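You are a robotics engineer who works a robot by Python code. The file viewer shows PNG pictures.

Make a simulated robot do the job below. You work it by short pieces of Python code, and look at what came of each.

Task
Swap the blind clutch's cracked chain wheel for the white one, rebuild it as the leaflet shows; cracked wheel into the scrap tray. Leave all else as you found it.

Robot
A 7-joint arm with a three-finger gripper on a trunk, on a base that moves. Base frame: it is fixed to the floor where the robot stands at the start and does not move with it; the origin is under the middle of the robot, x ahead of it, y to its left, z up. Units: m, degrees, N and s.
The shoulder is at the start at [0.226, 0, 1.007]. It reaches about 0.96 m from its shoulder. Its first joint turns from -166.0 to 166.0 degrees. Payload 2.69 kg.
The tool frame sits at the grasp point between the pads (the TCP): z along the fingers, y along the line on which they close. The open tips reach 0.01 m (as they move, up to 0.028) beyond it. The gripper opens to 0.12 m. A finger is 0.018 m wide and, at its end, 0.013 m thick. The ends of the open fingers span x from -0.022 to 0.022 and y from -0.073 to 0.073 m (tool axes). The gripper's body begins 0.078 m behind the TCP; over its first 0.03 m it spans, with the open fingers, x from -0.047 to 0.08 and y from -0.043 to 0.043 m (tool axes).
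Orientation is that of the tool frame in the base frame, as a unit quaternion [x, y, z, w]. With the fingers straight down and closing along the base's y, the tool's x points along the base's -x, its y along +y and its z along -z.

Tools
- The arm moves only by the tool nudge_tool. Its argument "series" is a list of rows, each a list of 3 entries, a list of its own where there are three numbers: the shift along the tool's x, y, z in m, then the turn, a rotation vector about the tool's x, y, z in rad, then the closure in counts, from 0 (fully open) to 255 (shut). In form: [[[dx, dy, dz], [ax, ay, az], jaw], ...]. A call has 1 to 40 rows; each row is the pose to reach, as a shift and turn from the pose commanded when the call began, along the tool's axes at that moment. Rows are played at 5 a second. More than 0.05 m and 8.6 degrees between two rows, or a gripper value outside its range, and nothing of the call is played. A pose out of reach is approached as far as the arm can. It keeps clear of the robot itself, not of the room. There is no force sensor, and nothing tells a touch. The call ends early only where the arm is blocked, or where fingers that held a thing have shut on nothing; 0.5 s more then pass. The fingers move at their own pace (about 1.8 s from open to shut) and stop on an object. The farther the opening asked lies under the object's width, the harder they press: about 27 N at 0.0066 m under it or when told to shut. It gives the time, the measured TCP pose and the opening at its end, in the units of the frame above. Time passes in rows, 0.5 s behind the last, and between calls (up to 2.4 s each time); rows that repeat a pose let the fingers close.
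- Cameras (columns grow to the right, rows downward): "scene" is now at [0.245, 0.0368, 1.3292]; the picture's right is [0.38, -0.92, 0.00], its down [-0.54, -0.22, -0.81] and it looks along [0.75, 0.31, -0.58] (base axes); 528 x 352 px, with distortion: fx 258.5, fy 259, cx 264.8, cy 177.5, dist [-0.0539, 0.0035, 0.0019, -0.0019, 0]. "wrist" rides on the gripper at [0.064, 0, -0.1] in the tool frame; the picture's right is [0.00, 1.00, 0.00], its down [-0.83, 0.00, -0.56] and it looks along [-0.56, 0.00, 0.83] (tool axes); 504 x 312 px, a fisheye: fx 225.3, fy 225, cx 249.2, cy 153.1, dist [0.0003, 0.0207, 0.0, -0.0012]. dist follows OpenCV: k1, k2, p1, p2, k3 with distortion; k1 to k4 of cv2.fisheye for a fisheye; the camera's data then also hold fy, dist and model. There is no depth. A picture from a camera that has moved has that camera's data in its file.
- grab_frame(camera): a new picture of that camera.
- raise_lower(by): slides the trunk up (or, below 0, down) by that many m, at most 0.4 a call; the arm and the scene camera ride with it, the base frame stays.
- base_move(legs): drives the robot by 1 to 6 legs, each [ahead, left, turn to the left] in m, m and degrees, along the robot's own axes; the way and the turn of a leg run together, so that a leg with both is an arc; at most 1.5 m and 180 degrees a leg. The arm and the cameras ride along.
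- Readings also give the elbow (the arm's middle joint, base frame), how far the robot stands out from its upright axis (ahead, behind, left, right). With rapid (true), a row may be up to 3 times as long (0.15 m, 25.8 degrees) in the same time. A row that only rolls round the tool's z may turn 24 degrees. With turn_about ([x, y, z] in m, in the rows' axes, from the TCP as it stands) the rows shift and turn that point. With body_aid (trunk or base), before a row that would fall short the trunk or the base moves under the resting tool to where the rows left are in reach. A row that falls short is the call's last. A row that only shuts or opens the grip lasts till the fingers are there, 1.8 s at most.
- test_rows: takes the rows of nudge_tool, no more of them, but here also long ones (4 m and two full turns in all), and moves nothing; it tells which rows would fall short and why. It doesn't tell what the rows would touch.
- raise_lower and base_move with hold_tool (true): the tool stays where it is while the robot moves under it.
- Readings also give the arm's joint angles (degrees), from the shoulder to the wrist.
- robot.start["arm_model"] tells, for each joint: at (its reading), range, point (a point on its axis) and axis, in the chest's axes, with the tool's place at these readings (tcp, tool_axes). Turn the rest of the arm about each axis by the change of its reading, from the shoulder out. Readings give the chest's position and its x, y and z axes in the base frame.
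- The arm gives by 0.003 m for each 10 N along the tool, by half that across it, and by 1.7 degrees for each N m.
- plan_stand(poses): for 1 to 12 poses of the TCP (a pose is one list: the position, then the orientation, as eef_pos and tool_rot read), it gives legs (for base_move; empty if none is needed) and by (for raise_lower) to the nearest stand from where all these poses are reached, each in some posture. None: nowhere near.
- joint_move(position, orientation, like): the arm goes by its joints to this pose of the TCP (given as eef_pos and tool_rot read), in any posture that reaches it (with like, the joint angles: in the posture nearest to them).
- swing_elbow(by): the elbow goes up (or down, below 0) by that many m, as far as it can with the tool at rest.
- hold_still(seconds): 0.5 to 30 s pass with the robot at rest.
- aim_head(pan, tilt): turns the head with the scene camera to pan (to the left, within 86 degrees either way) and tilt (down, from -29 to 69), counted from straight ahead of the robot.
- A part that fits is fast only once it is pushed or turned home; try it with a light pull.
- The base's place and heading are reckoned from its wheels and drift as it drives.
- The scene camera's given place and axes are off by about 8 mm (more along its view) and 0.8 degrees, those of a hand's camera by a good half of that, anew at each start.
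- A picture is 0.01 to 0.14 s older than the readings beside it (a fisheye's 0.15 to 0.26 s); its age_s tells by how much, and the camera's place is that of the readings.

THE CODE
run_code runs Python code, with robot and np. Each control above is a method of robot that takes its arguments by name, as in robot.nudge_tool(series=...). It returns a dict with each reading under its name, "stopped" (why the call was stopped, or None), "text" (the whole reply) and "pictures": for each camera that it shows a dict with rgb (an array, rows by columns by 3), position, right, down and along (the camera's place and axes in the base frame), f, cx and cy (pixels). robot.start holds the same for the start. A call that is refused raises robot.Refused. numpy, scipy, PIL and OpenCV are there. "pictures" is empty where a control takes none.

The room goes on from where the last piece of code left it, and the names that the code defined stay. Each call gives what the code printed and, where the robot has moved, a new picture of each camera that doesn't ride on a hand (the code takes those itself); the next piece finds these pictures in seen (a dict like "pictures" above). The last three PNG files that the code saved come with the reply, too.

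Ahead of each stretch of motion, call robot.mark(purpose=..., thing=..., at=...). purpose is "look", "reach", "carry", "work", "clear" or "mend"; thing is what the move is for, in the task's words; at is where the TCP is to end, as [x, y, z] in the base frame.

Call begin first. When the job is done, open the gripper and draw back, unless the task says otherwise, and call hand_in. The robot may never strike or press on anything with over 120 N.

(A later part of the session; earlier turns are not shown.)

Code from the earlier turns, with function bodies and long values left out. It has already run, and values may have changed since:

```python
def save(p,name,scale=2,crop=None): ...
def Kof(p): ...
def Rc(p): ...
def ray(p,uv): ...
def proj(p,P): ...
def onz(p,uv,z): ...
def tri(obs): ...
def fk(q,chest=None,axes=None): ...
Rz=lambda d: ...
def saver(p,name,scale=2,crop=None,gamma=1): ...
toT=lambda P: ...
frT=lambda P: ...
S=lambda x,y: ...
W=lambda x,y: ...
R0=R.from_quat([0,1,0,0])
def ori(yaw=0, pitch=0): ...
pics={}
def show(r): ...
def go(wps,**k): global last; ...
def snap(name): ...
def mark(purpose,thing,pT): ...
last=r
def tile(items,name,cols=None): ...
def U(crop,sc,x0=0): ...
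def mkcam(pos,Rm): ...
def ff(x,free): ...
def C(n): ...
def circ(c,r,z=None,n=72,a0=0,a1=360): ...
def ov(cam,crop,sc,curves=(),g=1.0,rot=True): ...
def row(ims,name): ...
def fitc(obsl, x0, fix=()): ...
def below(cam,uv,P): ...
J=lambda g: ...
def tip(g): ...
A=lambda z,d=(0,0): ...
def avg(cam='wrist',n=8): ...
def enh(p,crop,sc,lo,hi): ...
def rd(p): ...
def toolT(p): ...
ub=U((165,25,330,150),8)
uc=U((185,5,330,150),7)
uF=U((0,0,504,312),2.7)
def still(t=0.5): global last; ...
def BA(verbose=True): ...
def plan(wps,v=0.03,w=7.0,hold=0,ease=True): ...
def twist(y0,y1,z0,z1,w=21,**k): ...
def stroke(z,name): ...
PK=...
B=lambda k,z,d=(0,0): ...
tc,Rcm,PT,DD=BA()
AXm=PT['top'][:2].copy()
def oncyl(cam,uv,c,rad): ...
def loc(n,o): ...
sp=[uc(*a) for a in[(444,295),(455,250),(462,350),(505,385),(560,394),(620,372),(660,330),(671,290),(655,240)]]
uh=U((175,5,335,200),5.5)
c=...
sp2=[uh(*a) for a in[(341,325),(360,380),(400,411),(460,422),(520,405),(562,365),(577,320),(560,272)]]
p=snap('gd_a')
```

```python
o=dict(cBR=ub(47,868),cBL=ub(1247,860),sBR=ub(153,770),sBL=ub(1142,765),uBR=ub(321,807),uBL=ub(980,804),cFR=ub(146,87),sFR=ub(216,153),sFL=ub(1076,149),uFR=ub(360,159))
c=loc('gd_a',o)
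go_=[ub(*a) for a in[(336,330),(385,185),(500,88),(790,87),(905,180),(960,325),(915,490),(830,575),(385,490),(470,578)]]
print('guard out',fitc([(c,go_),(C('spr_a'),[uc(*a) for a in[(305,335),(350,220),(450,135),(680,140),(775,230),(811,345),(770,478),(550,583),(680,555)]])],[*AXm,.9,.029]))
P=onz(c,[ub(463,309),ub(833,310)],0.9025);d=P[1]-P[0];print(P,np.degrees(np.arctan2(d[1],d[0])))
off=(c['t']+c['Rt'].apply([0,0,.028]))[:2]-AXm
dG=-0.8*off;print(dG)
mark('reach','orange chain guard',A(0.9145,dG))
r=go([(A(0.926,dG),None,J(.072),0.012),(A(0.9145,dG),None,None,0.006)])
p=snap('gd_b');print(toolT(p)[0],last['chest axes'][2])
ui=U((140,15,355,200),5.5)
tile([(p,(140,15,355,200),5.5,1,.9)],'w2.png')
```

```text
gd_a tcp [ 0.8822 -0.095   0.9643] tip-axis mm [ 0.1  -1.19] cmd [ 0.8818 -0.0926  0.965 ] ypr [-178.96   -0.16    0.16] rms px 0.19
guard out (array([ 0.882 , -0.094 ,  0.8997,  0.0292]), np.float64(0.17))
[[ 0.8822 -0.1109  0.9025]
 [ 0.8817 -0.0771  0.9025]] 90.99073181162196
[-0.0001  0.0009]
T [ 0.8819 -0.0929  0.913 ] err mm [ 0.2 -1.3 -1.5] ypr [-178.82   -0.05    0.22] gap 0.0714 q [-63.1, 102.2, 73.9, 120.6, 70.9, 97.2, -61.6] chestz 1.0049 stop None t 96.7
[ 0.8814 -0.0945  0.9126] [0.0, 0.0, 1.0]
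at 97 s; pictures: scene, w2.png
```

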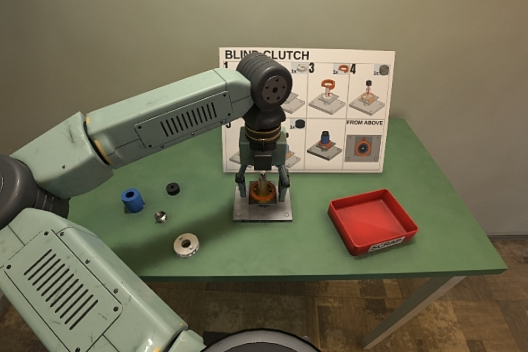

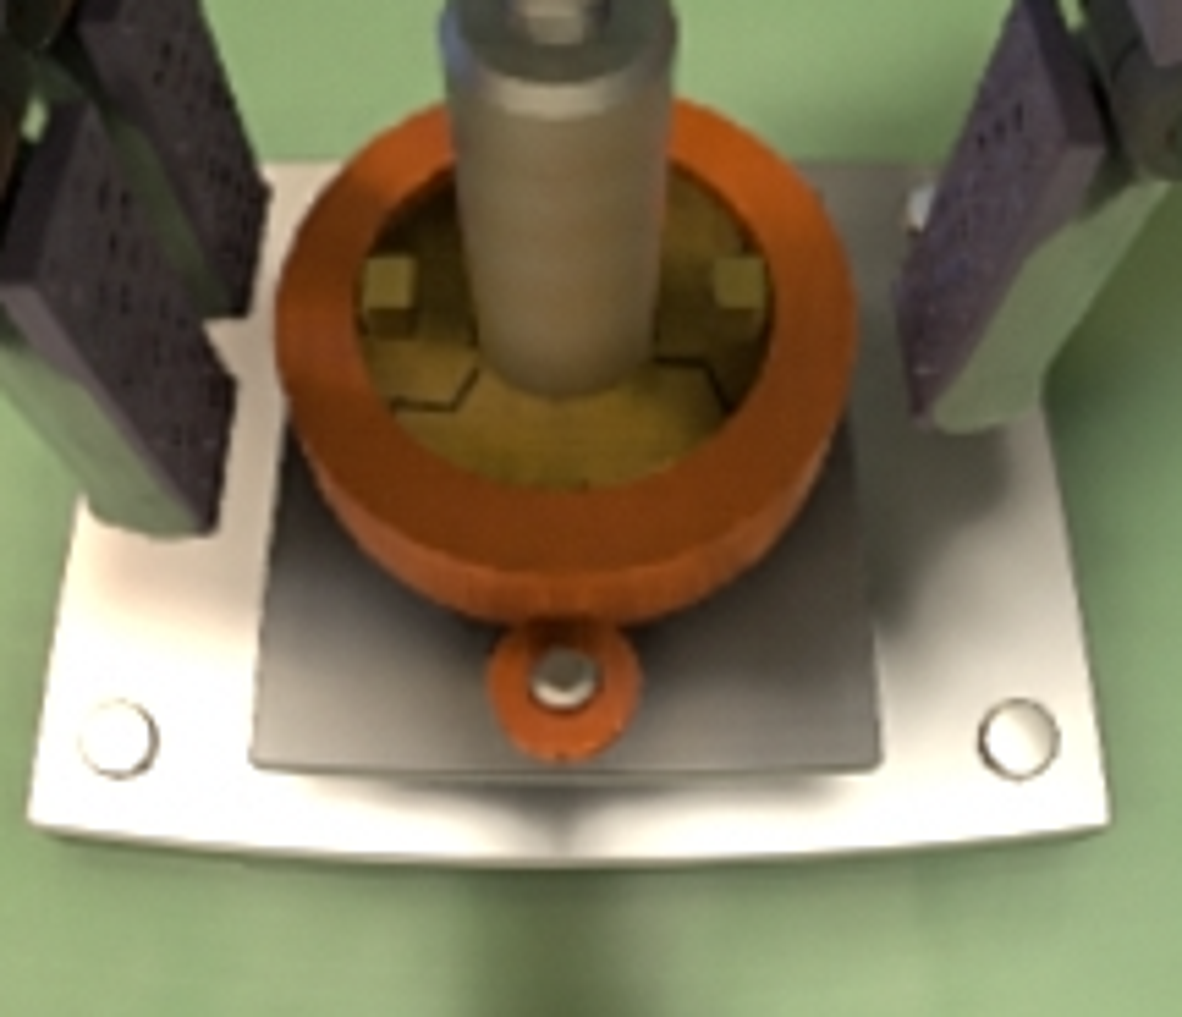

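```python
c=loc('gd_b',dict(cBR=ui(27,821),cBL=ui(1110,821),sBR=ui(118,737),sBL=ui(1019,737),uBR=ui(248,765),uBL=ui(882,766)))
r=go([(A(0.915,dG),None,J(.051))]);snap('gd_g')
mark('carry','orange chain guard',B('guard',0.88))
r=go([(A(0.923,dG),None,None,0.003)]);p=snap('gd_p');print(toolT(p)[0],last['chest axes'][2])
if toolT(p)[0][2]>0.919:
    r=go([(A(1.0,dG),None,None,0.014)])
p=snap('gd_up');print(toolT(p)[0],last['chest axes'][2])
tile([(pics[n],(175,40,325,200),3,1,.9) for n in('gd_g','gd_p','gd_up')],'w2.png')
```

```text
gd_b tcp [ 0.8814 -0.0932  0.9131] tip-axis mm [-0.7   0.68] cmd [ 0.8817 -0.0917  0.9145] ypr [-178.86   -0.14    0.16] rms px 0.19
T [ 0.8824 -0.0931  0.9131] err mm [ 0.6 -1.5 -1.9] ypr [-178.82   -0.05    0.22] gap 0.0567 q [-63.1, 102.2, 73.9, 120.5, 70.9, 97.2, -61.6] chestz 1.0049 stop None t 98.1
T [ 0.881  -0.0935  0.9213] err mm [-0.7 -1.9 -1.7] ypr [-178.82   -0.05    0.22] gap 0.0567 q [-62.7, 101.9, 72.6, 120.0, 70.5, 98.5, -61.8] chestz 1.0081 stop None t 99.2
[ 0.882  -0.0941  0.9223] [0.0, 0.0, 1.0]
T [ 0.881  -0.0923  0.9989] err mm [-0.8 -0.7 -1.1] ypr [-178.82   -0.05    0.22] gap 0.0567 q [-61.9, 107.7, 65.2, 113.4, 62.9, 104.1, -60.1] chestz 1.0081 stop None t 101.2
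[ 0.8817 -0.093   0.9997] [0.0, 0.0, 1.0]
at 101 s; pictures: scene, w2.png
```

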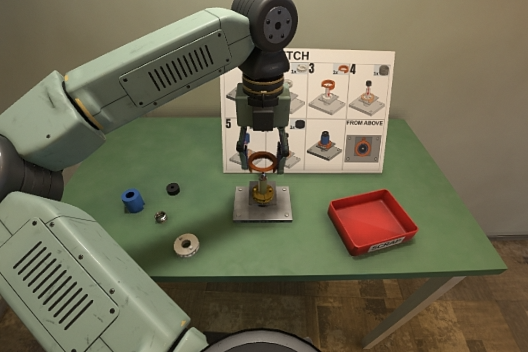

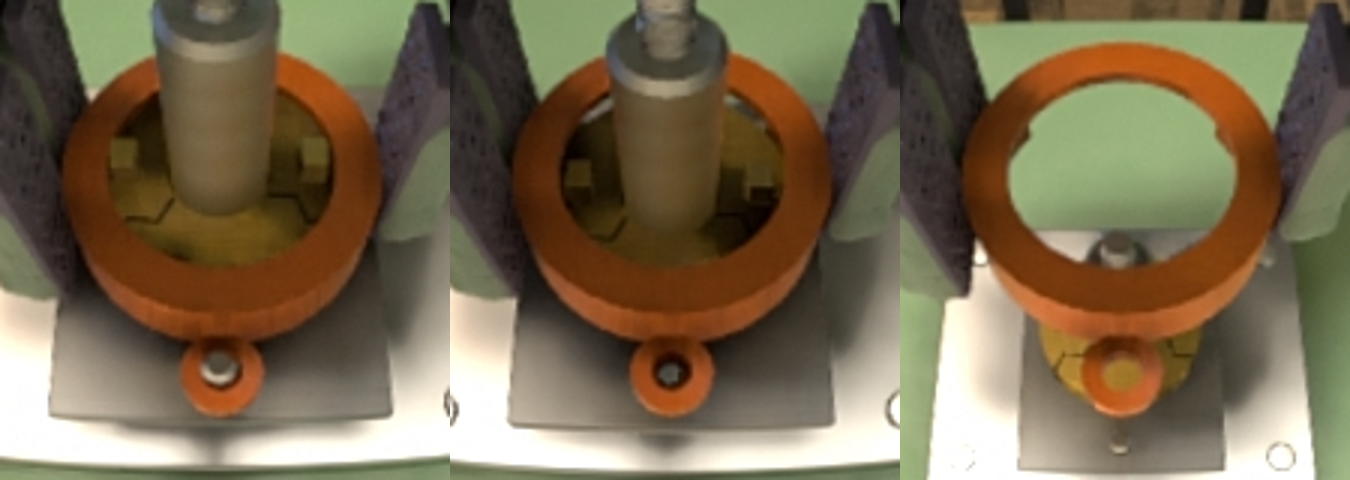

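```python
mark('carry','orange chain guard',B('guard',0.879))
r=go([([0.878,-0.05,1.0],None,None),([0.869,0.015,0.965],None,None),(B('guard',0.92,(0,-0.002)),None,None,0.025),(B('guard',0.888),None,None,0.014),(B('guard',0.879),None,None,0.004)])
p=snap('gd_d');print(toolT(p)[0],last['chest axes'][2])
mark('clear','orange chain guard',B('guard',0.92))
r=go([(None,None,J(.071))]);p=snap('gd_rel');print(toolT(p)[0],last['chest axes'][2])
tile([(pics['gd_d'],(175,40,325,200),4.5,1,.9),(p,(175,40,325,200),4.5,1,.9)],'w3.png')
mark('reach','cracked chain wheel',A(0.915))
dW=np.array([0.0003,0.0005])
r=go([(B('guard',0.912),None,None,0.015),([0.869,0.02,0.965],None,None),([0.878,-0.04,0.998],None,J(.066)),(A(0.992,(0,0.005)),None,J(.064)),(A(0.965,dW),None,None,0.015),(A(0.926,dW),None,J(.062),0.012),(A(0.9148,dW),None,None,0.006)])
p=snap('ow_b');print(toolT(p)[0],last['chest axes'][2])
tile([(p,(140,15,355,200),5.5,1,.9)],'w2.png')
W0=lambda x,y:(x/2.5-.5,y/2.5-.5)
TR=[tri([(C('a1'),uF(*a)),(C('a0'),W0(*b))]) for a,b in[((860,570),(645,352)),((1078,489),(427,404)),((1172,668),(345,250)),((948,806),(590,148))]]
for t in TR:print(t)
TRc=np.mean([t[0] for t in TR],0);print(TRc)
```

```text
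T [0.8647 0.0371 0.8783] err mm [-0.3 -2.9 -0.7] ypr [-178.93   -0.14    0.09] gap 0.0567 q [-81.8, 100.1, 78.5, 121.4, 75.1, 94.4, -42.3] chestz 1.0082 stop None t 104.0
[0.8653 0.0368 0.8787] [0.0, 0.0, 1.0]
T [0.8647 0.0373 0.8783] err mm [-0.3 -2.7 -0.7] ypr [-178.82   -0.05    0.22] gap 0.0713 q [-81.9, 100.1, 78.5, 121.4, 75.1, 94.4, -42.3] chestz 1.0082 stop None t 104.8
[0.8652 0.0372 0.8787] [0.0, 0.0, 1.0]
T [ 0.8818 -0.0931  0.9127] err mm [-0.3 -1.  -2.1] ypr [-178.8    -0.11   -0.02] gap 0.0631 q [-64.5, 108.7, 77.5, 120.5, 67.5, 90.9, -59.5] chestz 1.008 stop None t 108.5
[ 0.8827 -0.0944  0.9134] [0.0, 0.0, 1.0]
(array([ 0.8628, -0.2422,  0.8885]), [array([-0. ,  0.1]), array([ 0., -0.])])
(array([ 0.9037, -0.3815,  0.8842]), [array([-0.1,  0.3]), array([ 0.1, -0.2])])
(array([ 0.7954, -0.4131,  0.8846]), [array([-0.2,  0.3]), array([ 0.2, -0.3])])
(array([ 0.75  , -0.273 ,  0.8803]), [array([ 1.1, -1.9]), array([-1.1,  1.7])])
[ 0.828  -0.3274  0.8844]
at 109 s; pictures: scene, w3.png, w2.png
```

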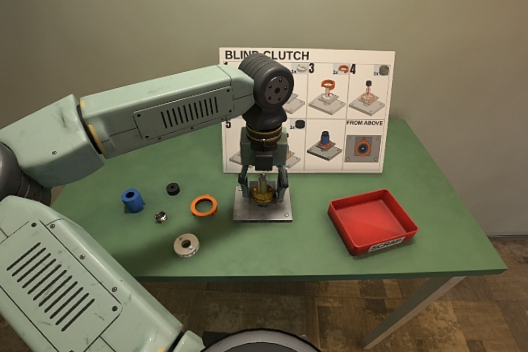

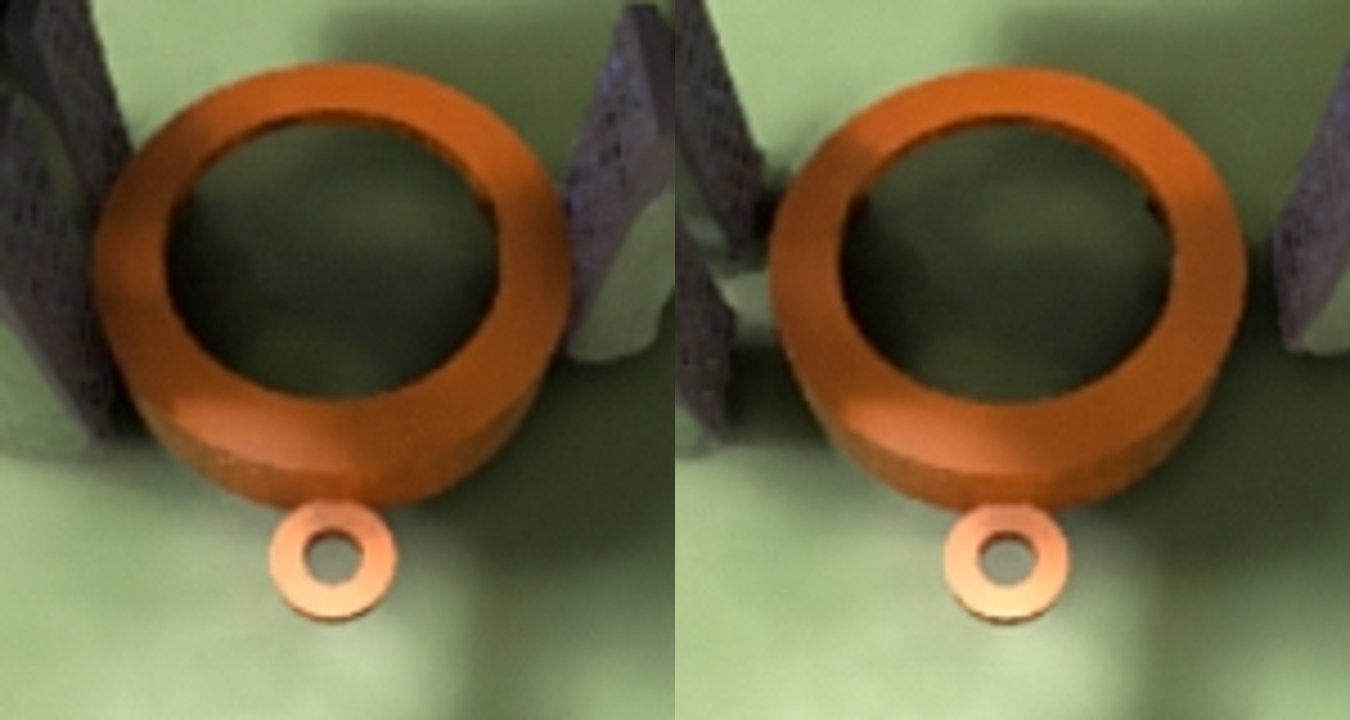

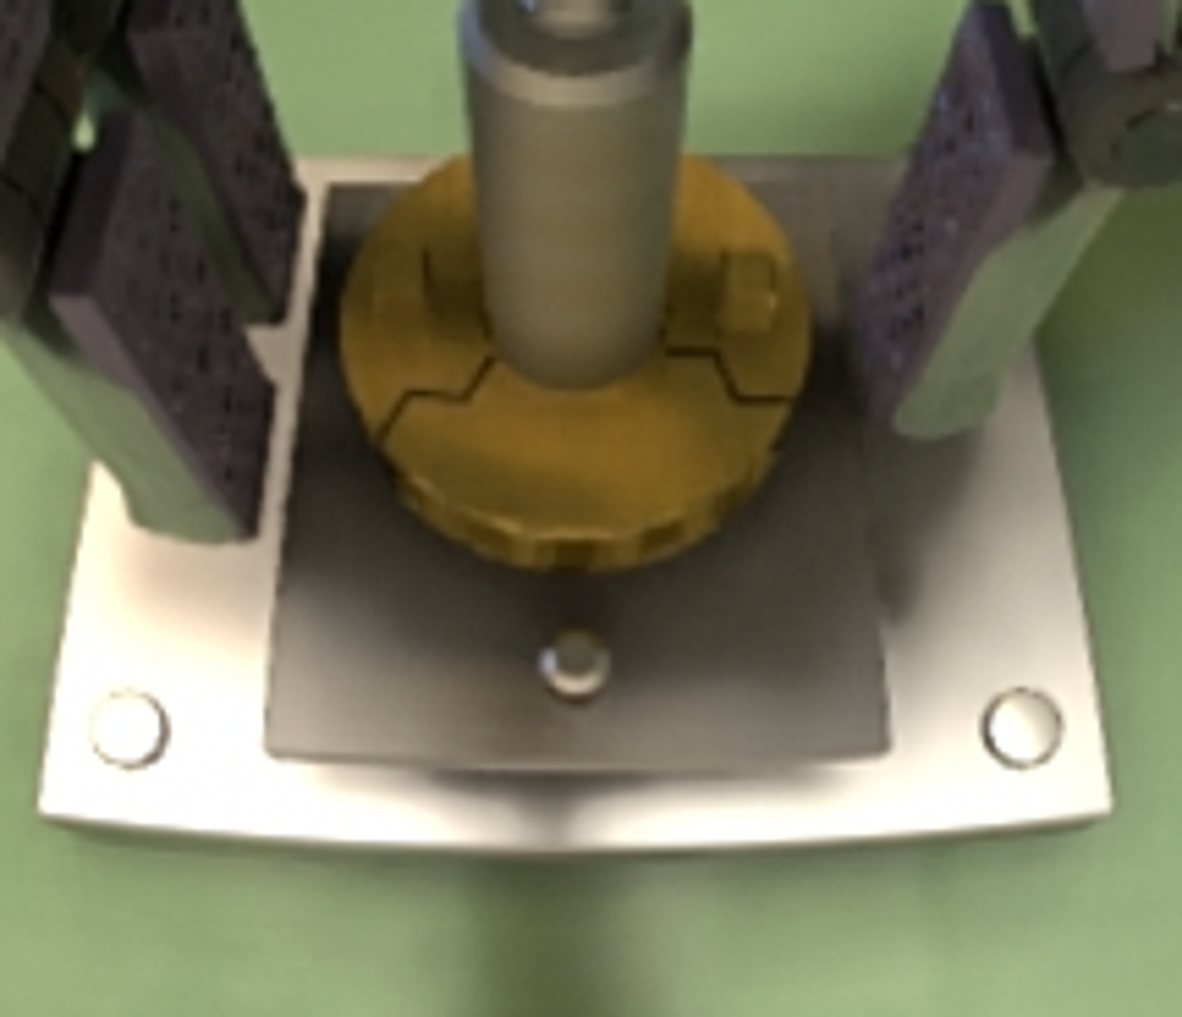

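```python
c=loc('ow_b',dict(cBR=ui(38,811),cBL=ui(1113,811),sBR=ui(128,727),sBL=ui(1022,727),uBR=ui(263,753),uBL=ui(893,753),uFR=ui(326,182)))
off=(c['t']+c['Rt'].apply([0,0,.028]))[:2]-AXm
dW=dW-0.7*off;print(dW)
r=go([(A(0.915,dW),None,J(.041))]);snap('ow_g')
mark('carry','cracked chain wheel',[0.828,-0.327,0.8825])
r=go([(A(0.925,dW),None,None,0.004),(A(1.0,dW),None,None,0.012)])
p=snap('ow_up');print(toolT(p)[0],last['chest axes'][2])
tile([(pics[n],(175,20,325,200),4.5,1,.9) for n in('ow_g','ow_up')],'w2.png')
rows,*_=plan([([0.872,-0.14,1.003],None,None),([0.84,-0.28,0.975],None,None),([0.828,-0.323,0.93],None,None),([0.828,-0.327,0.893],None,None,0.014),([0.828,-0.327,0.8825],None,None,0.005)])
print(robot.test_rows(series=rows)['text'])
```

```text
ow_b tcp [ 0.8828 -0.0944  0.9136] tip-axis mm [ 0.73 -0.5 ] cmd [ 0.8821 -0.0921  0.9148] ypr [-178.8    -0.1    -0.08] rms px 0.27
[-0.0002  0.0008]
T [ 0.8811 -0.0943  0.914 ] err mm [-0.5 -2.6 -1. ] ypr [-178.82   -0.11   -0.02] gap 0.0466 q [-64.5, 108.8, 77.3, 120.5, 67.4, 91.0, -59.4] chestz 1.0081 stop None t 109.7
T [ 0.8821 -0.0931  0.9991] err mm [ 0.5 -1.3 -0.9] ypr [-178.82   -0.11   -0.02] gap 0.0466 q [-64.6, 114.2, 68.8, 113.3, 59.1, 98.1, -56.7] chestz 1.008 stop None t 112.2
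[ 0.8827 -0.0935  0.9998] [0.0, 0.0, 1.0]
every row is in reach
at 112 s; pictures: scene, w2.png
```

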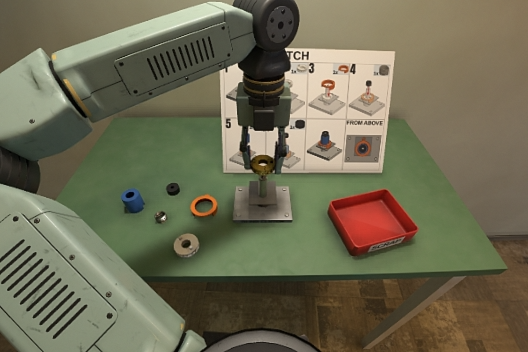

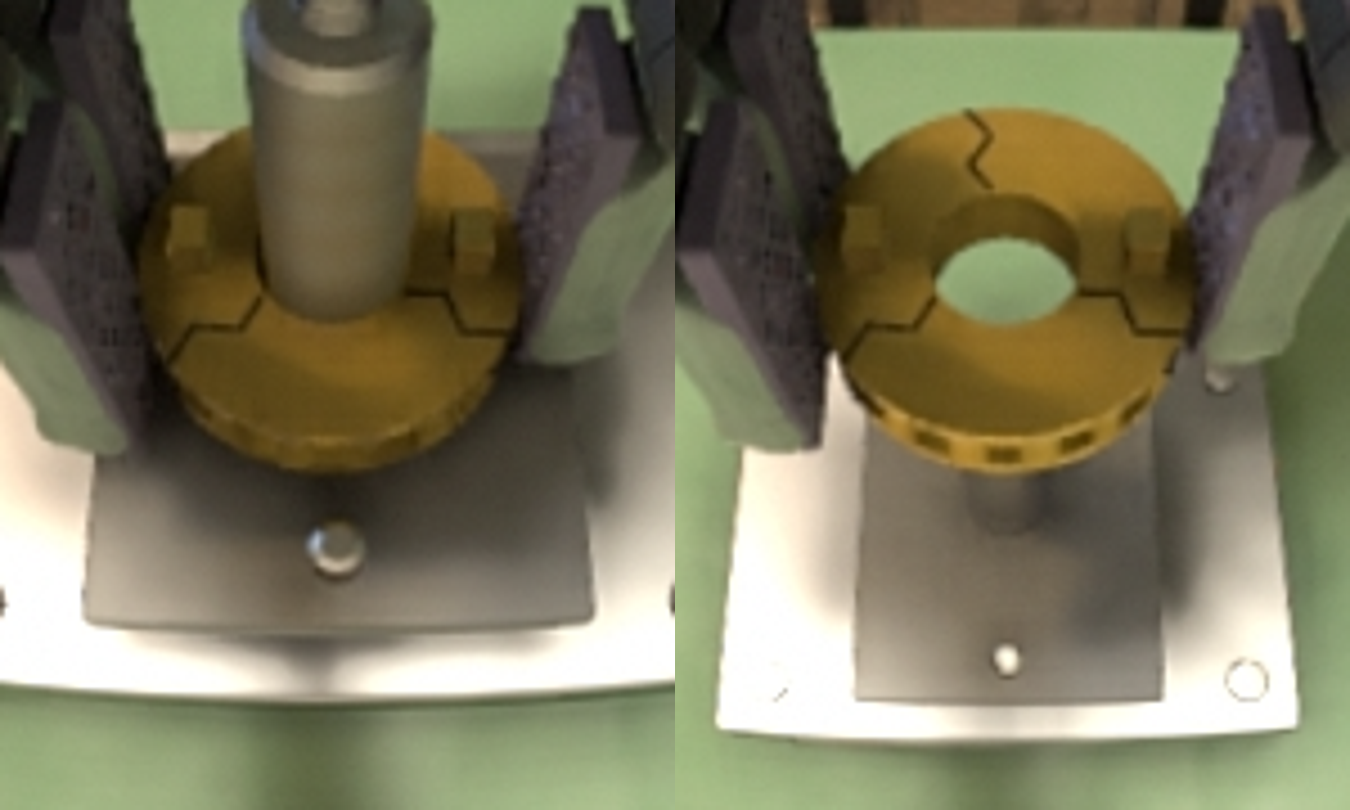

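```python
r=go([([0.872,-0.14,1.003],None,None),([0.84,-0.28,0.975],None,None),([0.828,-0.323,0.93],None,None),([0.828,-0.327,0.893],None,None,0.014),([0.828,-0.327,0.8825],None,None,0.005)])
p=snap('ow_d');print(toolT(p)[0],last['chest axes'][2])
mark('clear','cracked chain wheel',[0.828,-0.327,0.94])
r=go([(None,None,J(.062))]);p=snap('ow_rel')
tile([(pics['ow_d'],(100,0,400,260),2.2,1,.9),(p,(100,0,400,260),2.2,1,.9)],'w3.png')
PK['white']=np.array([0.7705,0.0581])+[0,0.0025]
mark('reach','white chain wheel',B('white',0.8785))
wp=[([0.828,-0.327,0.93],None,None,0.018),([0.824,-0.29,0.97],ori(178),None),([0.81,-0.10,0.985],ori(158),J(.064),0.035),([0.778,0.03,0.955],ori(142),None,0.035),(B('white',0.925),ori(138.5),None,0.025),(B('white',0.912),None,None,0.012)]
t=robot.test_rows(series=plan(wp)[0]);print(t['text'])
if 'every row' in t['text']:
    r=go(wp)
    p=snap('ww_a');print(toolT(p)[0]);saver(p,'w.png',2.7,None,1)
    uj=U((195,50,305,160),8)
    tile([(p,(195,50,305,160),8,1,1.2)],'w2.png')
```

```text
T [ 0.8273 -0.3295  0.8823] err mm [-0.7 -2.5 -0.2] ypr [-178.82   -0.18    0.31] gap 0.0466 q [-28.0, 108.0, 82.7, 119.1, 70.7, 87.2, -93.0] chestz 1.0079 stop None t 115.7
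[ 0.8283 -0.3293  0.8832] [-0.0001, 0.0, 1.0]
T [ 0.8269 -0.3286  0.8821] err mm [-1.1 -1.6 -0.4] ypr [-178.82   -0.18    0.31] gap 0.062 q [-28.0, 108.0, 82.9, 119.2, 70.8, 87.1, -93.0] chestz 1.0079 stop None t 116.4
every row is in reach
T [0.771  0.0591 0.9103] err mm [ 0.5 -1.5 -1.7] ypr [138.42   0.02   0.11] gap 0.0649 q [-97.9, 100.9, 69.2, 133.2, 67.6, 97.1, 2.8] chestz 1.0085 stop None t 120.5
[0.7714 0.0586 0.9113]
at 121 s; pictures: scene, w3.png, w.png, w2.png
```

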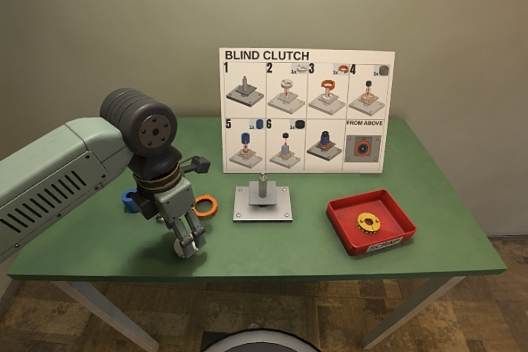

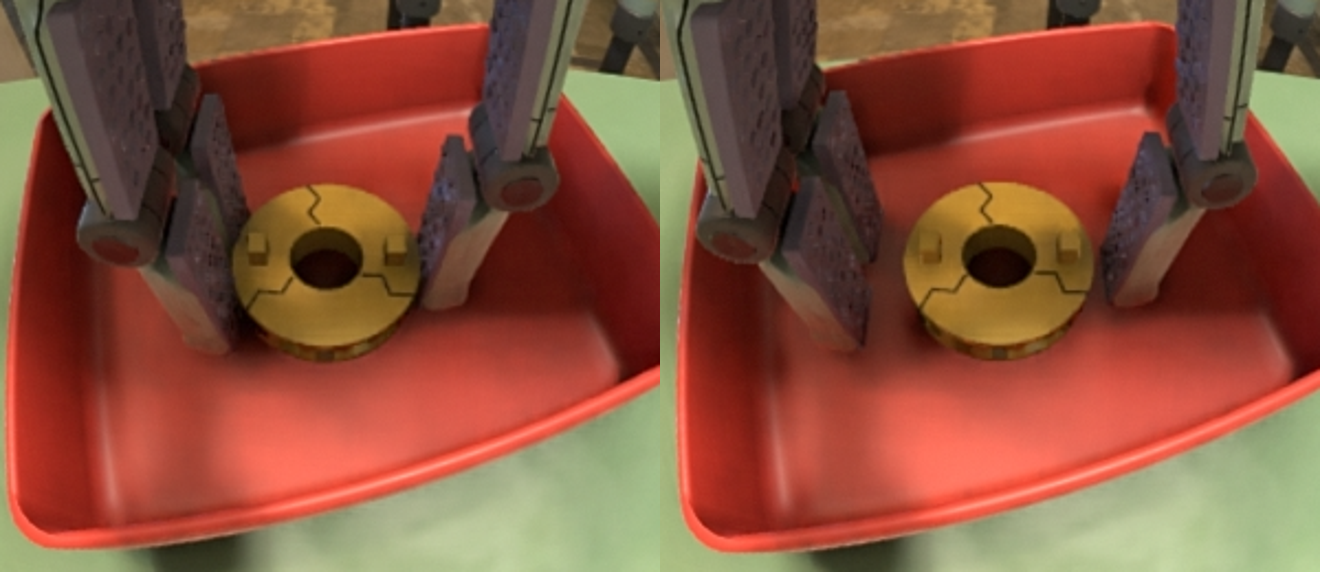

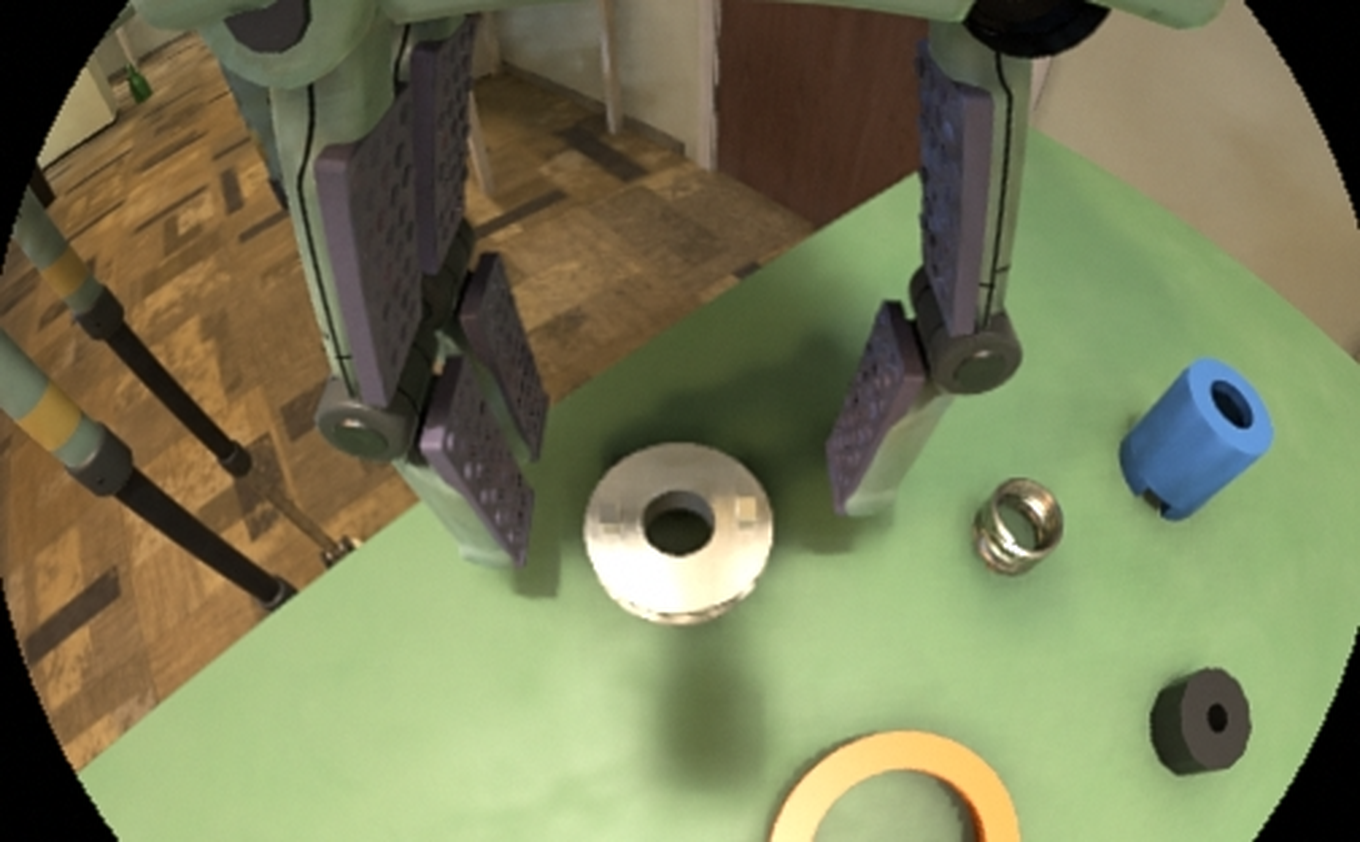

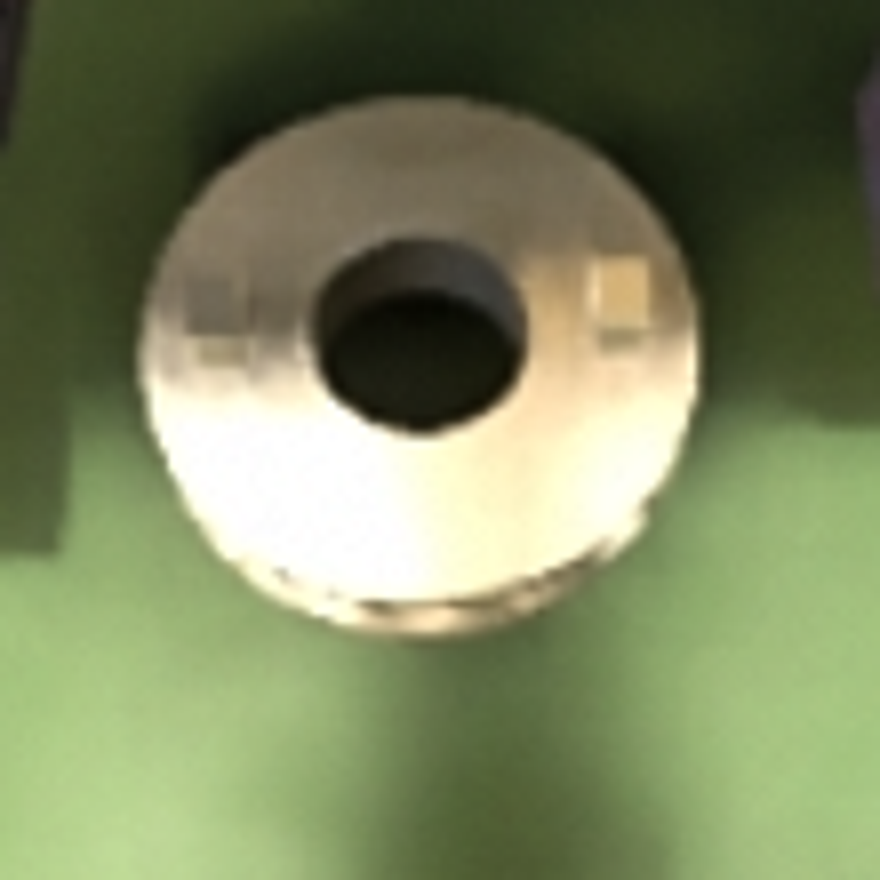

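```python
def CT(n):
    # camera in a frame fixed to the tool: origin TCP, z up, x away from the camera, y as the tool's y
    c=mkcam(R0.apply(tc),R0*Rcm);c['rgb']=pics[n]['rgb'];return c
c=C('ww_a')
rim=[uj(*a) for a in[(137,350),(175,225),(280,128),(420,94),(560,125),(660,215),(702,345),(655,485),(540,577),(420,602),(185,490)]]
hole=[uj(*a) for a in[(312,335),(345,262),(420,236),(500,262),(530,332),(500,404),(422,437),(345,405)]]
f1=fitc([(c,rim)],[.77,.058,.8605,.024],fix=(2,));f2=fitc([(c,hole)],[.77,.058,.8605,.009],fix=(2,));print(f1,f2)
P=onz(c,[uj(213,302),uj(623,287)],0.867);d=P[1]-P[0];print(np.degrees(np.arctan2(d[1],d[0])),np.linalg.norm(d))
off=(c['t']+c['Rt'].apply([0,0,.028]))[:2]-(f1[0][:2]+f2[0][:2])/2;print(off)
uk=U((175,20,325,200),4.5,675)
print('old in hand',fitc([(CT('ow_up'),[uk(*a) for a in[(815,285),(860,172),(930,122),(1005,108),(1085,124),(1150,172),(1196,285),(1130,397),(1005,438),(885,400)]])],[0,0,-0.018,.0243],fix=(3,)))
dd=-off
r=go([(B('white',0.889,dd),None,J(.06),0.01),(B('white',0.8798,dd),None,None,0.005)])
p=snap('ww_b');print(toolT(p)[0],last['chest axes'][2])
r=go([(None,None,J(.04))]);p=snap('ww_g');print(toolT(p)[0],last['chest axes'][2])
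tile([(pics[n],(175,20,325,200),4.5,1,1.1) for n in('ww_b','ww_g')],'w2.png')
```

```text
(array([0.7699, 0.0581, 0.8605, 0.0244]), np.float64(0.07)) (array([0.7701, 0.0582, 0.8605, 0.0095]), np.float64(0.13))
51.048753063406224 0.03417694406298256
[0.0015 0.0004]
old in hand (array([ 0.0014,  0.0004, -0.0195,  0.0243]), np.float64(0.26))
T [0.769  0.0591 0.8782] err mm [ 0.  -1.1 -1.6] ypr [138.42   0.04   0.23] gap 0.0609 q [-98.3, 98.8, 73.6, 135.5, 72.0, 94.9, 2.3] chestz 1.0085 stop None t 122.0
[0.7694 0.0582 0.8792] [0.0, 0.0, 1.0]
T [0.769  0.0591 0.8782] err mm [ 0.  -1.1 -1.6] ypr [138.42   0.02   0.11] gap 0.047 q [-98.3, 98.8, 73.6, 135.5, 72.0, 94.9, 2.3] chestz 1.0085 stop None t 123.2
[0.7694 0.0582 0.8792] [0.0, 0.0, 1.0]
at 123 s; pictures: scene, w2.png
```

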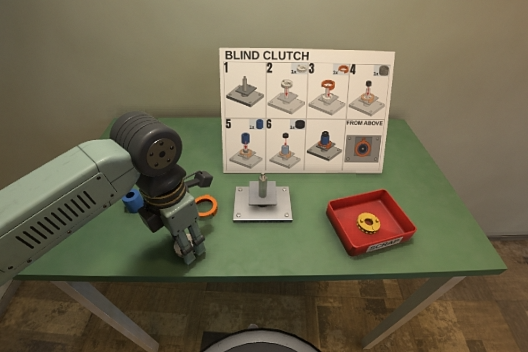

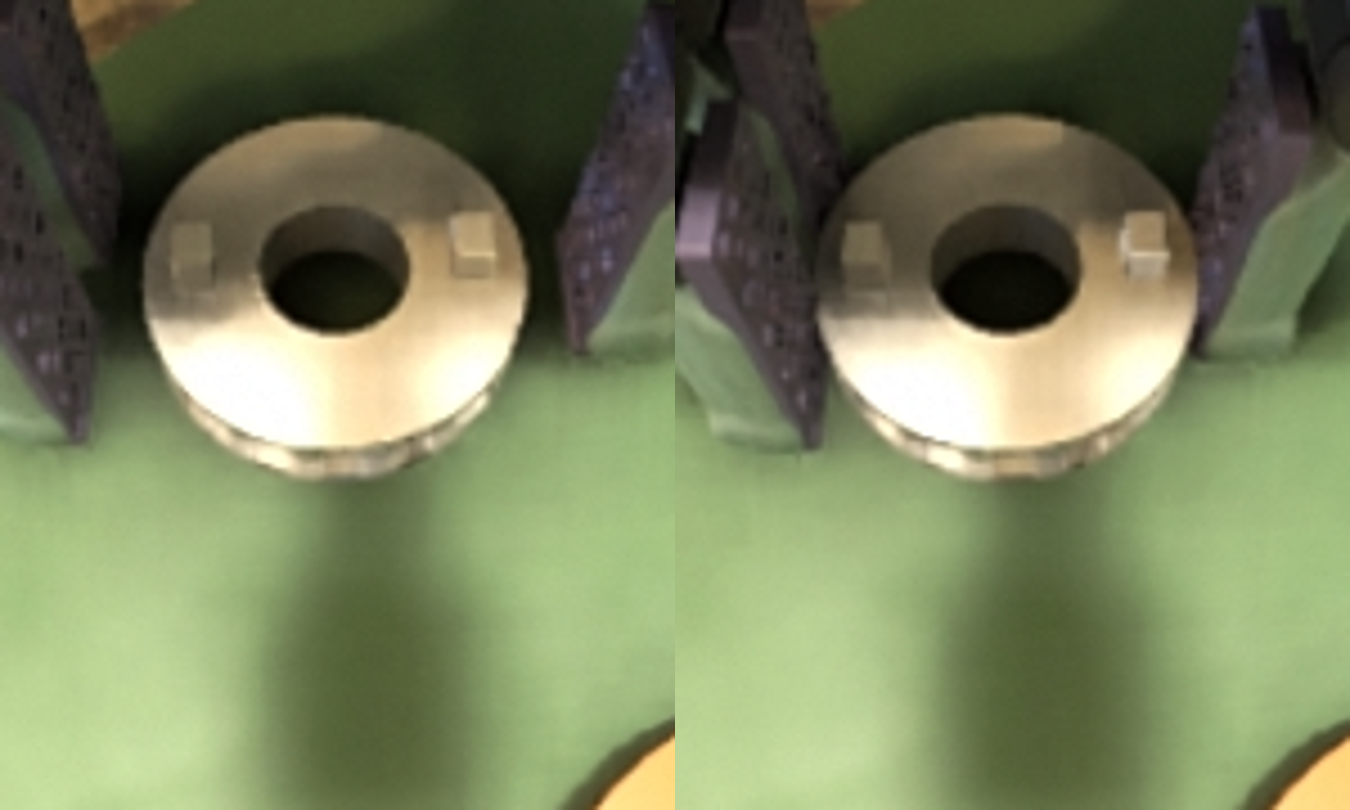

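```python
rimw=[uk(*a) for a in[(817,290),(860,180),(930,128),(1005,113),(1085,128),(1150,175),(1199,287),(1130,411),(1005,450),(885,410)]]
holew=[uk(*a) for a in[(930,270),(955,221),(1006,204),(1060,222),(1082,268),(1060,317),(1006,337),(952,317)]]
print(fitc([(CT('ww_g'),rimw)],[0,0,-0.0187,.0243],fix=(2,)),fitc([(CT('ww_g'),holew)],[0,0,-0.0187,.0095],fix=(2,)))
dW=np.array([-0.0006,0.0007])
mark('carry','white chain wheel',A(0.915))
r=go([(B('white',0.895,dd),None,None,0.012),([0.785,0.04,0.955],ori(148),None),([0.85,-0.05,1.003],ori(174),None),(A(1.0,(-0.003,0.004)),ori(181),None,0.022),(A(0.988,dW),None,None,0.01),(A(0.972,dW),None,None,0.007)],hold=1)
p=snap('ww_c');print(toolT(p)[0],last['chest axes'][2])
ul=U((165,25,330,185),6.5)
tile([(p,(165,25,330,185),6.5,1,1.0)],'w2.png')
```

```text
(array([-0.0002,  0.0001, -0.0187,  0.0243]), np.float64(0.32)) (array([-0.0005,  0.0003, -0.0187,  0.0096]), np.float64(0.07))
T [ 0.8796 -0.0932  0.9719] err mm [-1.6 -1.3 -0.1] ypr [-179.27   -0.09   -0.13] gap 0.047 q [-64.0, 110.2, 70.1, 116.2, 62.9, 97.8, -58.4] chestz 1.0077 stop None t 126.7
[ 0.8811 -0.0935  0.972 ] [0.0, 0.0, 1.0]
at 127 s; pictures: scene, w2.png
```

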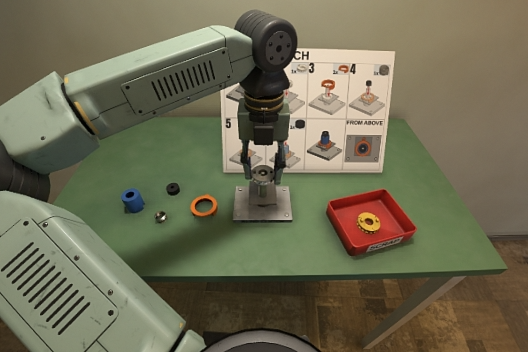

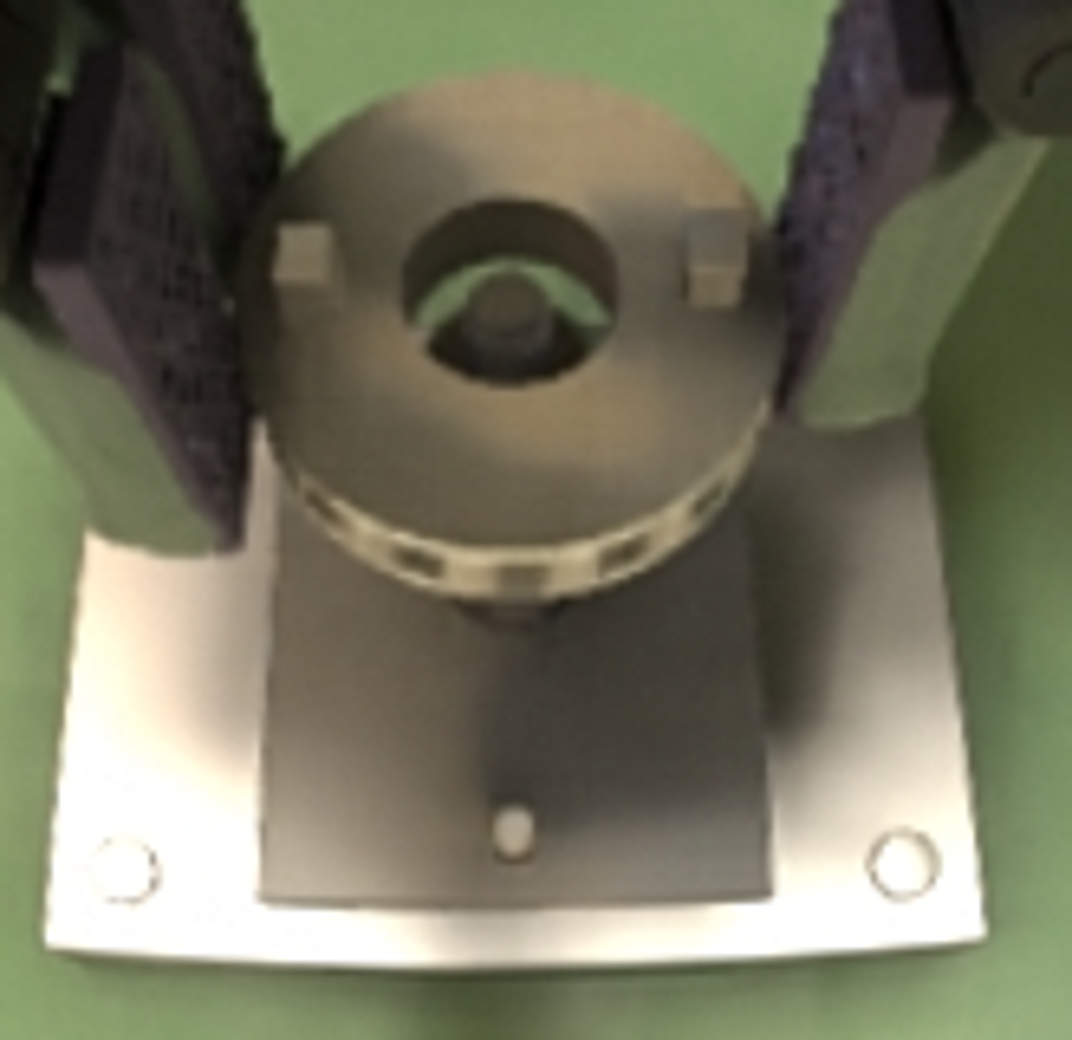

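```python
c=loc('ww_c',dict(top=ul(507,304),cBR=ul(43,947),cBL=ul(989,936),sBR=ul(126,870),sBL=ul(902,862),uBR=ul(258,902),uBL=ul(775,896)))
f=fitc([(c,[ul(*a) for a in[(401,290),(438,220),(510,196),(587,220),(620,288),(587,358),(510,387),(433,358)]])],[*AXm,c['t'][2]-0.0187,.0095],fix=(2,));print(f)
off=f[0][:2]-AXm;print('off',off*1000)
if np.linalg.norm(off)<0.003:
    dW=dW-off*0.9
    r=go([(A(0.969,dW),None,None,0.002),(A(0.958,dW),None,None,0.004)])
    p=snap('ww_d');t=toolT(p)[0];print(t,last['chest axes'][2])
    if t[2]<0.960:
        r=go([(A(0.924,dW),None,None,0.009),(A(0.9148,dW),None,None,0.004)])
        p=snap('ww_e');t=toolT(p)[0];print(t,last['chest axes'][2])
    tile([(p,(140,15,355,200),5.5,1,.9)],'w2.png')
```

```text
ww_c tcp [ 0.881  -0.0935  0.9722] tip-axis mm [-1.03  0.45] cmd [ 0.8812 -0.0919  0.972 ] ypr [-179.42   -0.04   -0.02] rms px 0.23
(array([ 0.8814, -0.0938,  0.9535,  0.0096]), np.float64(0.08))
off [-0.6841  0.1475]
T [ 0.8815 -0.0929  0.9571] err mm [-0.3 -0.8 -0.9] ypr [-179.27    0.      0.  ] gap 0.047 q [-64.1, 109.3, 71.5, 117.4, 64.2, 96.6, -58.7] chestz 1.0077 stop None t 128.2
[ 0.8818 -0.0932  0.9577] [0.0, 0.0, 1.0]
T [ 0.881  -0.0929  0.9152] err mm [-0.9 -0.8  0.4] ypr [-179.27    0.      0.  ] gap 0.047 q [-64.2, 106.8, 76.1, 120.6, 68.5, 93.0, -59.8] chestz 1.0077 stop None t 129.9
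[ 0.8818 -0.0935  0.9157] [-0.0001, 0.0, 1.0]
at 130 s; pictures: scene, w2.png
```

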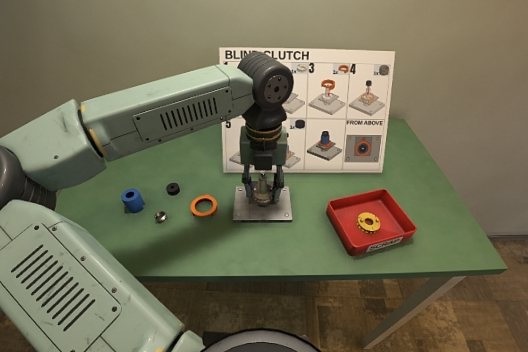

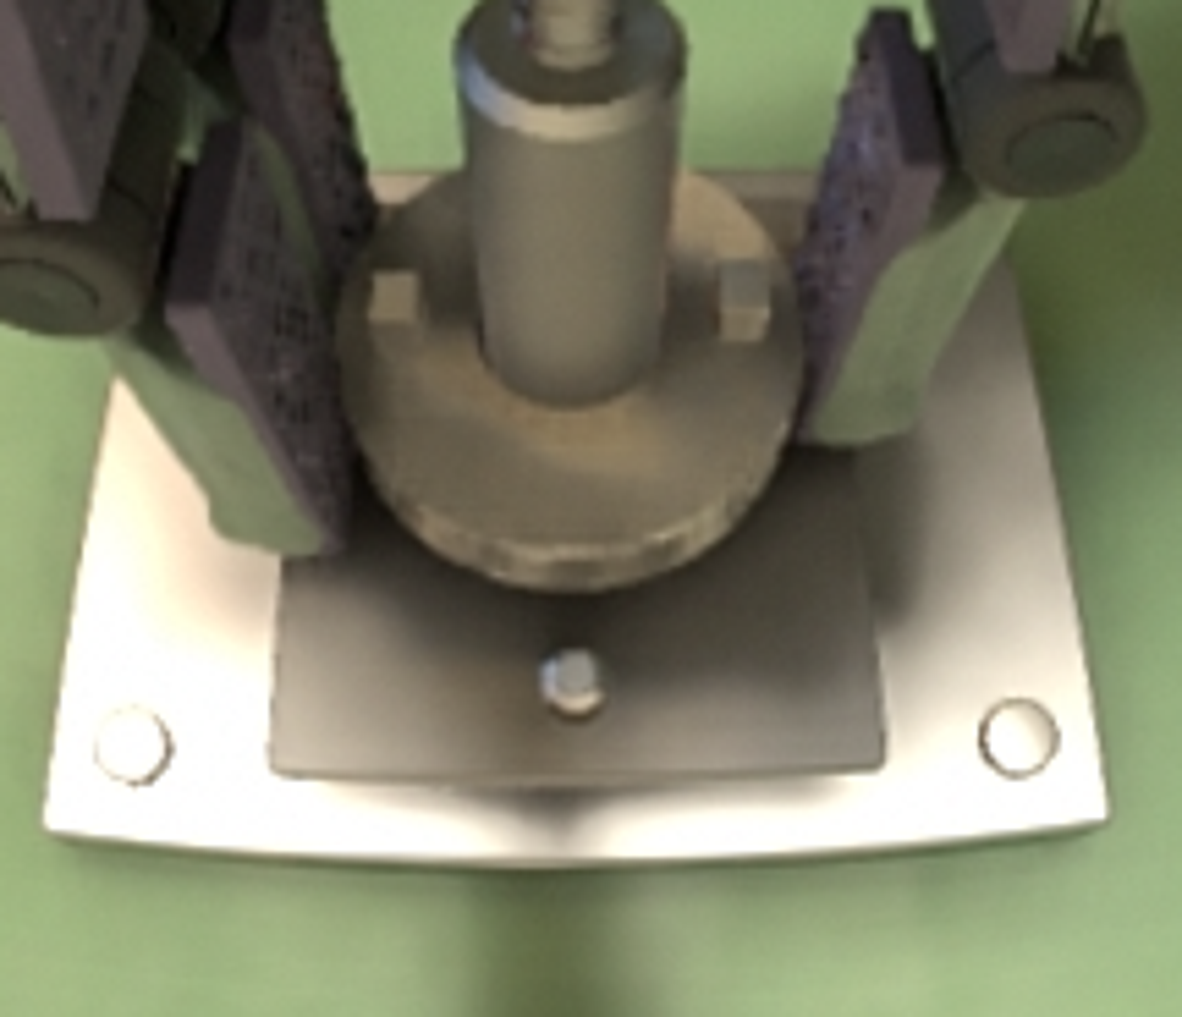

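```python
c=loc('ww_e',dict(cBR=ui(42,831),cBL=ui(1110,818),sBR=ui(133,745),sBL=ui(1019,736),uBR=ui(267,772),uBL=ui(887,766)))
print(fitc([(c,[ui(*a) for a in[(337,345),(390,215),(745,208),(804,340),(720,495),(570,545),(420,495)]])],[*AXm,.896,.0243],fix=(3,)),fitc([(C('ow_b'),[ui(*a) for a in[(340,320),(400,200),(755,200),(813,325),(730,480),(575,532),(420,475)]])],[*AXm,.896,.0243],fix=(3,)))
mark('clear','white chain wheel',A(0.99))
r=go([(None,None,J(.062))]);p=snap('ww_rel');print(toolT(p)[0],last['chest axes'][2])
mark('reach','orange chain guard',B('guard',0.879))
r=go([(A(0.95,dW),None,J(.066),0.016),(A(0.992,(0,0.003)),None,J(.07),0.022),([0.878,-0.04,0.998],None,J(.072)),([0.868,0.02,0.962],None,None),(B('guard',0.915),None,None,0.025),(B('guard',0.889),None,J(.071),0.012),(B('guard',0.879),None,None,0.005)])
p=snap('gd_r');print(toolT(p)[0],last['chest axes'][2])
tile([(pics['gd_rel'],(175,40,325,200),4.5,1,.9),(p,(175,40,325,200),4.5,1,.9)],'w3.png')
tile([(pics['ow_b'],(175,40,325,200),4.5,1,.9),(pics['ww_rel'],(175,40,325,200),4.5,1,.9)],'w2.png')
tile([(pics['gd_d_s'],(240,163,288,213),13,0,.8),(pics['gd_r_s'],(240,163,288,213),13,0,.8)],'s.png')
```

```text
ww_e tcp [ 0.8815 -0.0941  0.9156] tip-axis mm [-0.6  -0.13] cmd [ 0.8818 -0.092   0.9148] ypr [-179.39   -0.03   -0.05] rms px 0.16
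(array([ 0.8808, -0.0943,  0.8958,  0.0243]), np.float64(0.08)) (array([ 0.8813, -0.094 ,  0.8949,  0.0243]), np.float64(0.19))
T [ 0.8816 -0.0939  0.9148] err mm [-0.2 -1.9  0. ] ypr [-179.27    0.11    0.02] gap 0.0623 q [-64.2, 106.7, 76.2, 120.7, 68.6, 92.9, -59.8] chestz 1.0077 stop None t 130.7
[ 0.8817 -0.094   0.9142] [0.0, 0.0, 1.0]
T [0.865  0.0382 0.8785] err mm [-0.  -1.8 -0.5] ypr [-179.04   -0.02    0.11] gap 0.0697 q [-82.3, 101.5, 79.2, 121.4, 74.6, 92.9, -41.7] chestz 1.0083 stop None t 134.3
[0.8658 0.0387 0.8792] [0.0, 0.0, 1.0]
at 134 s; pictures: scene, w3.png, w2.png, s.png
```

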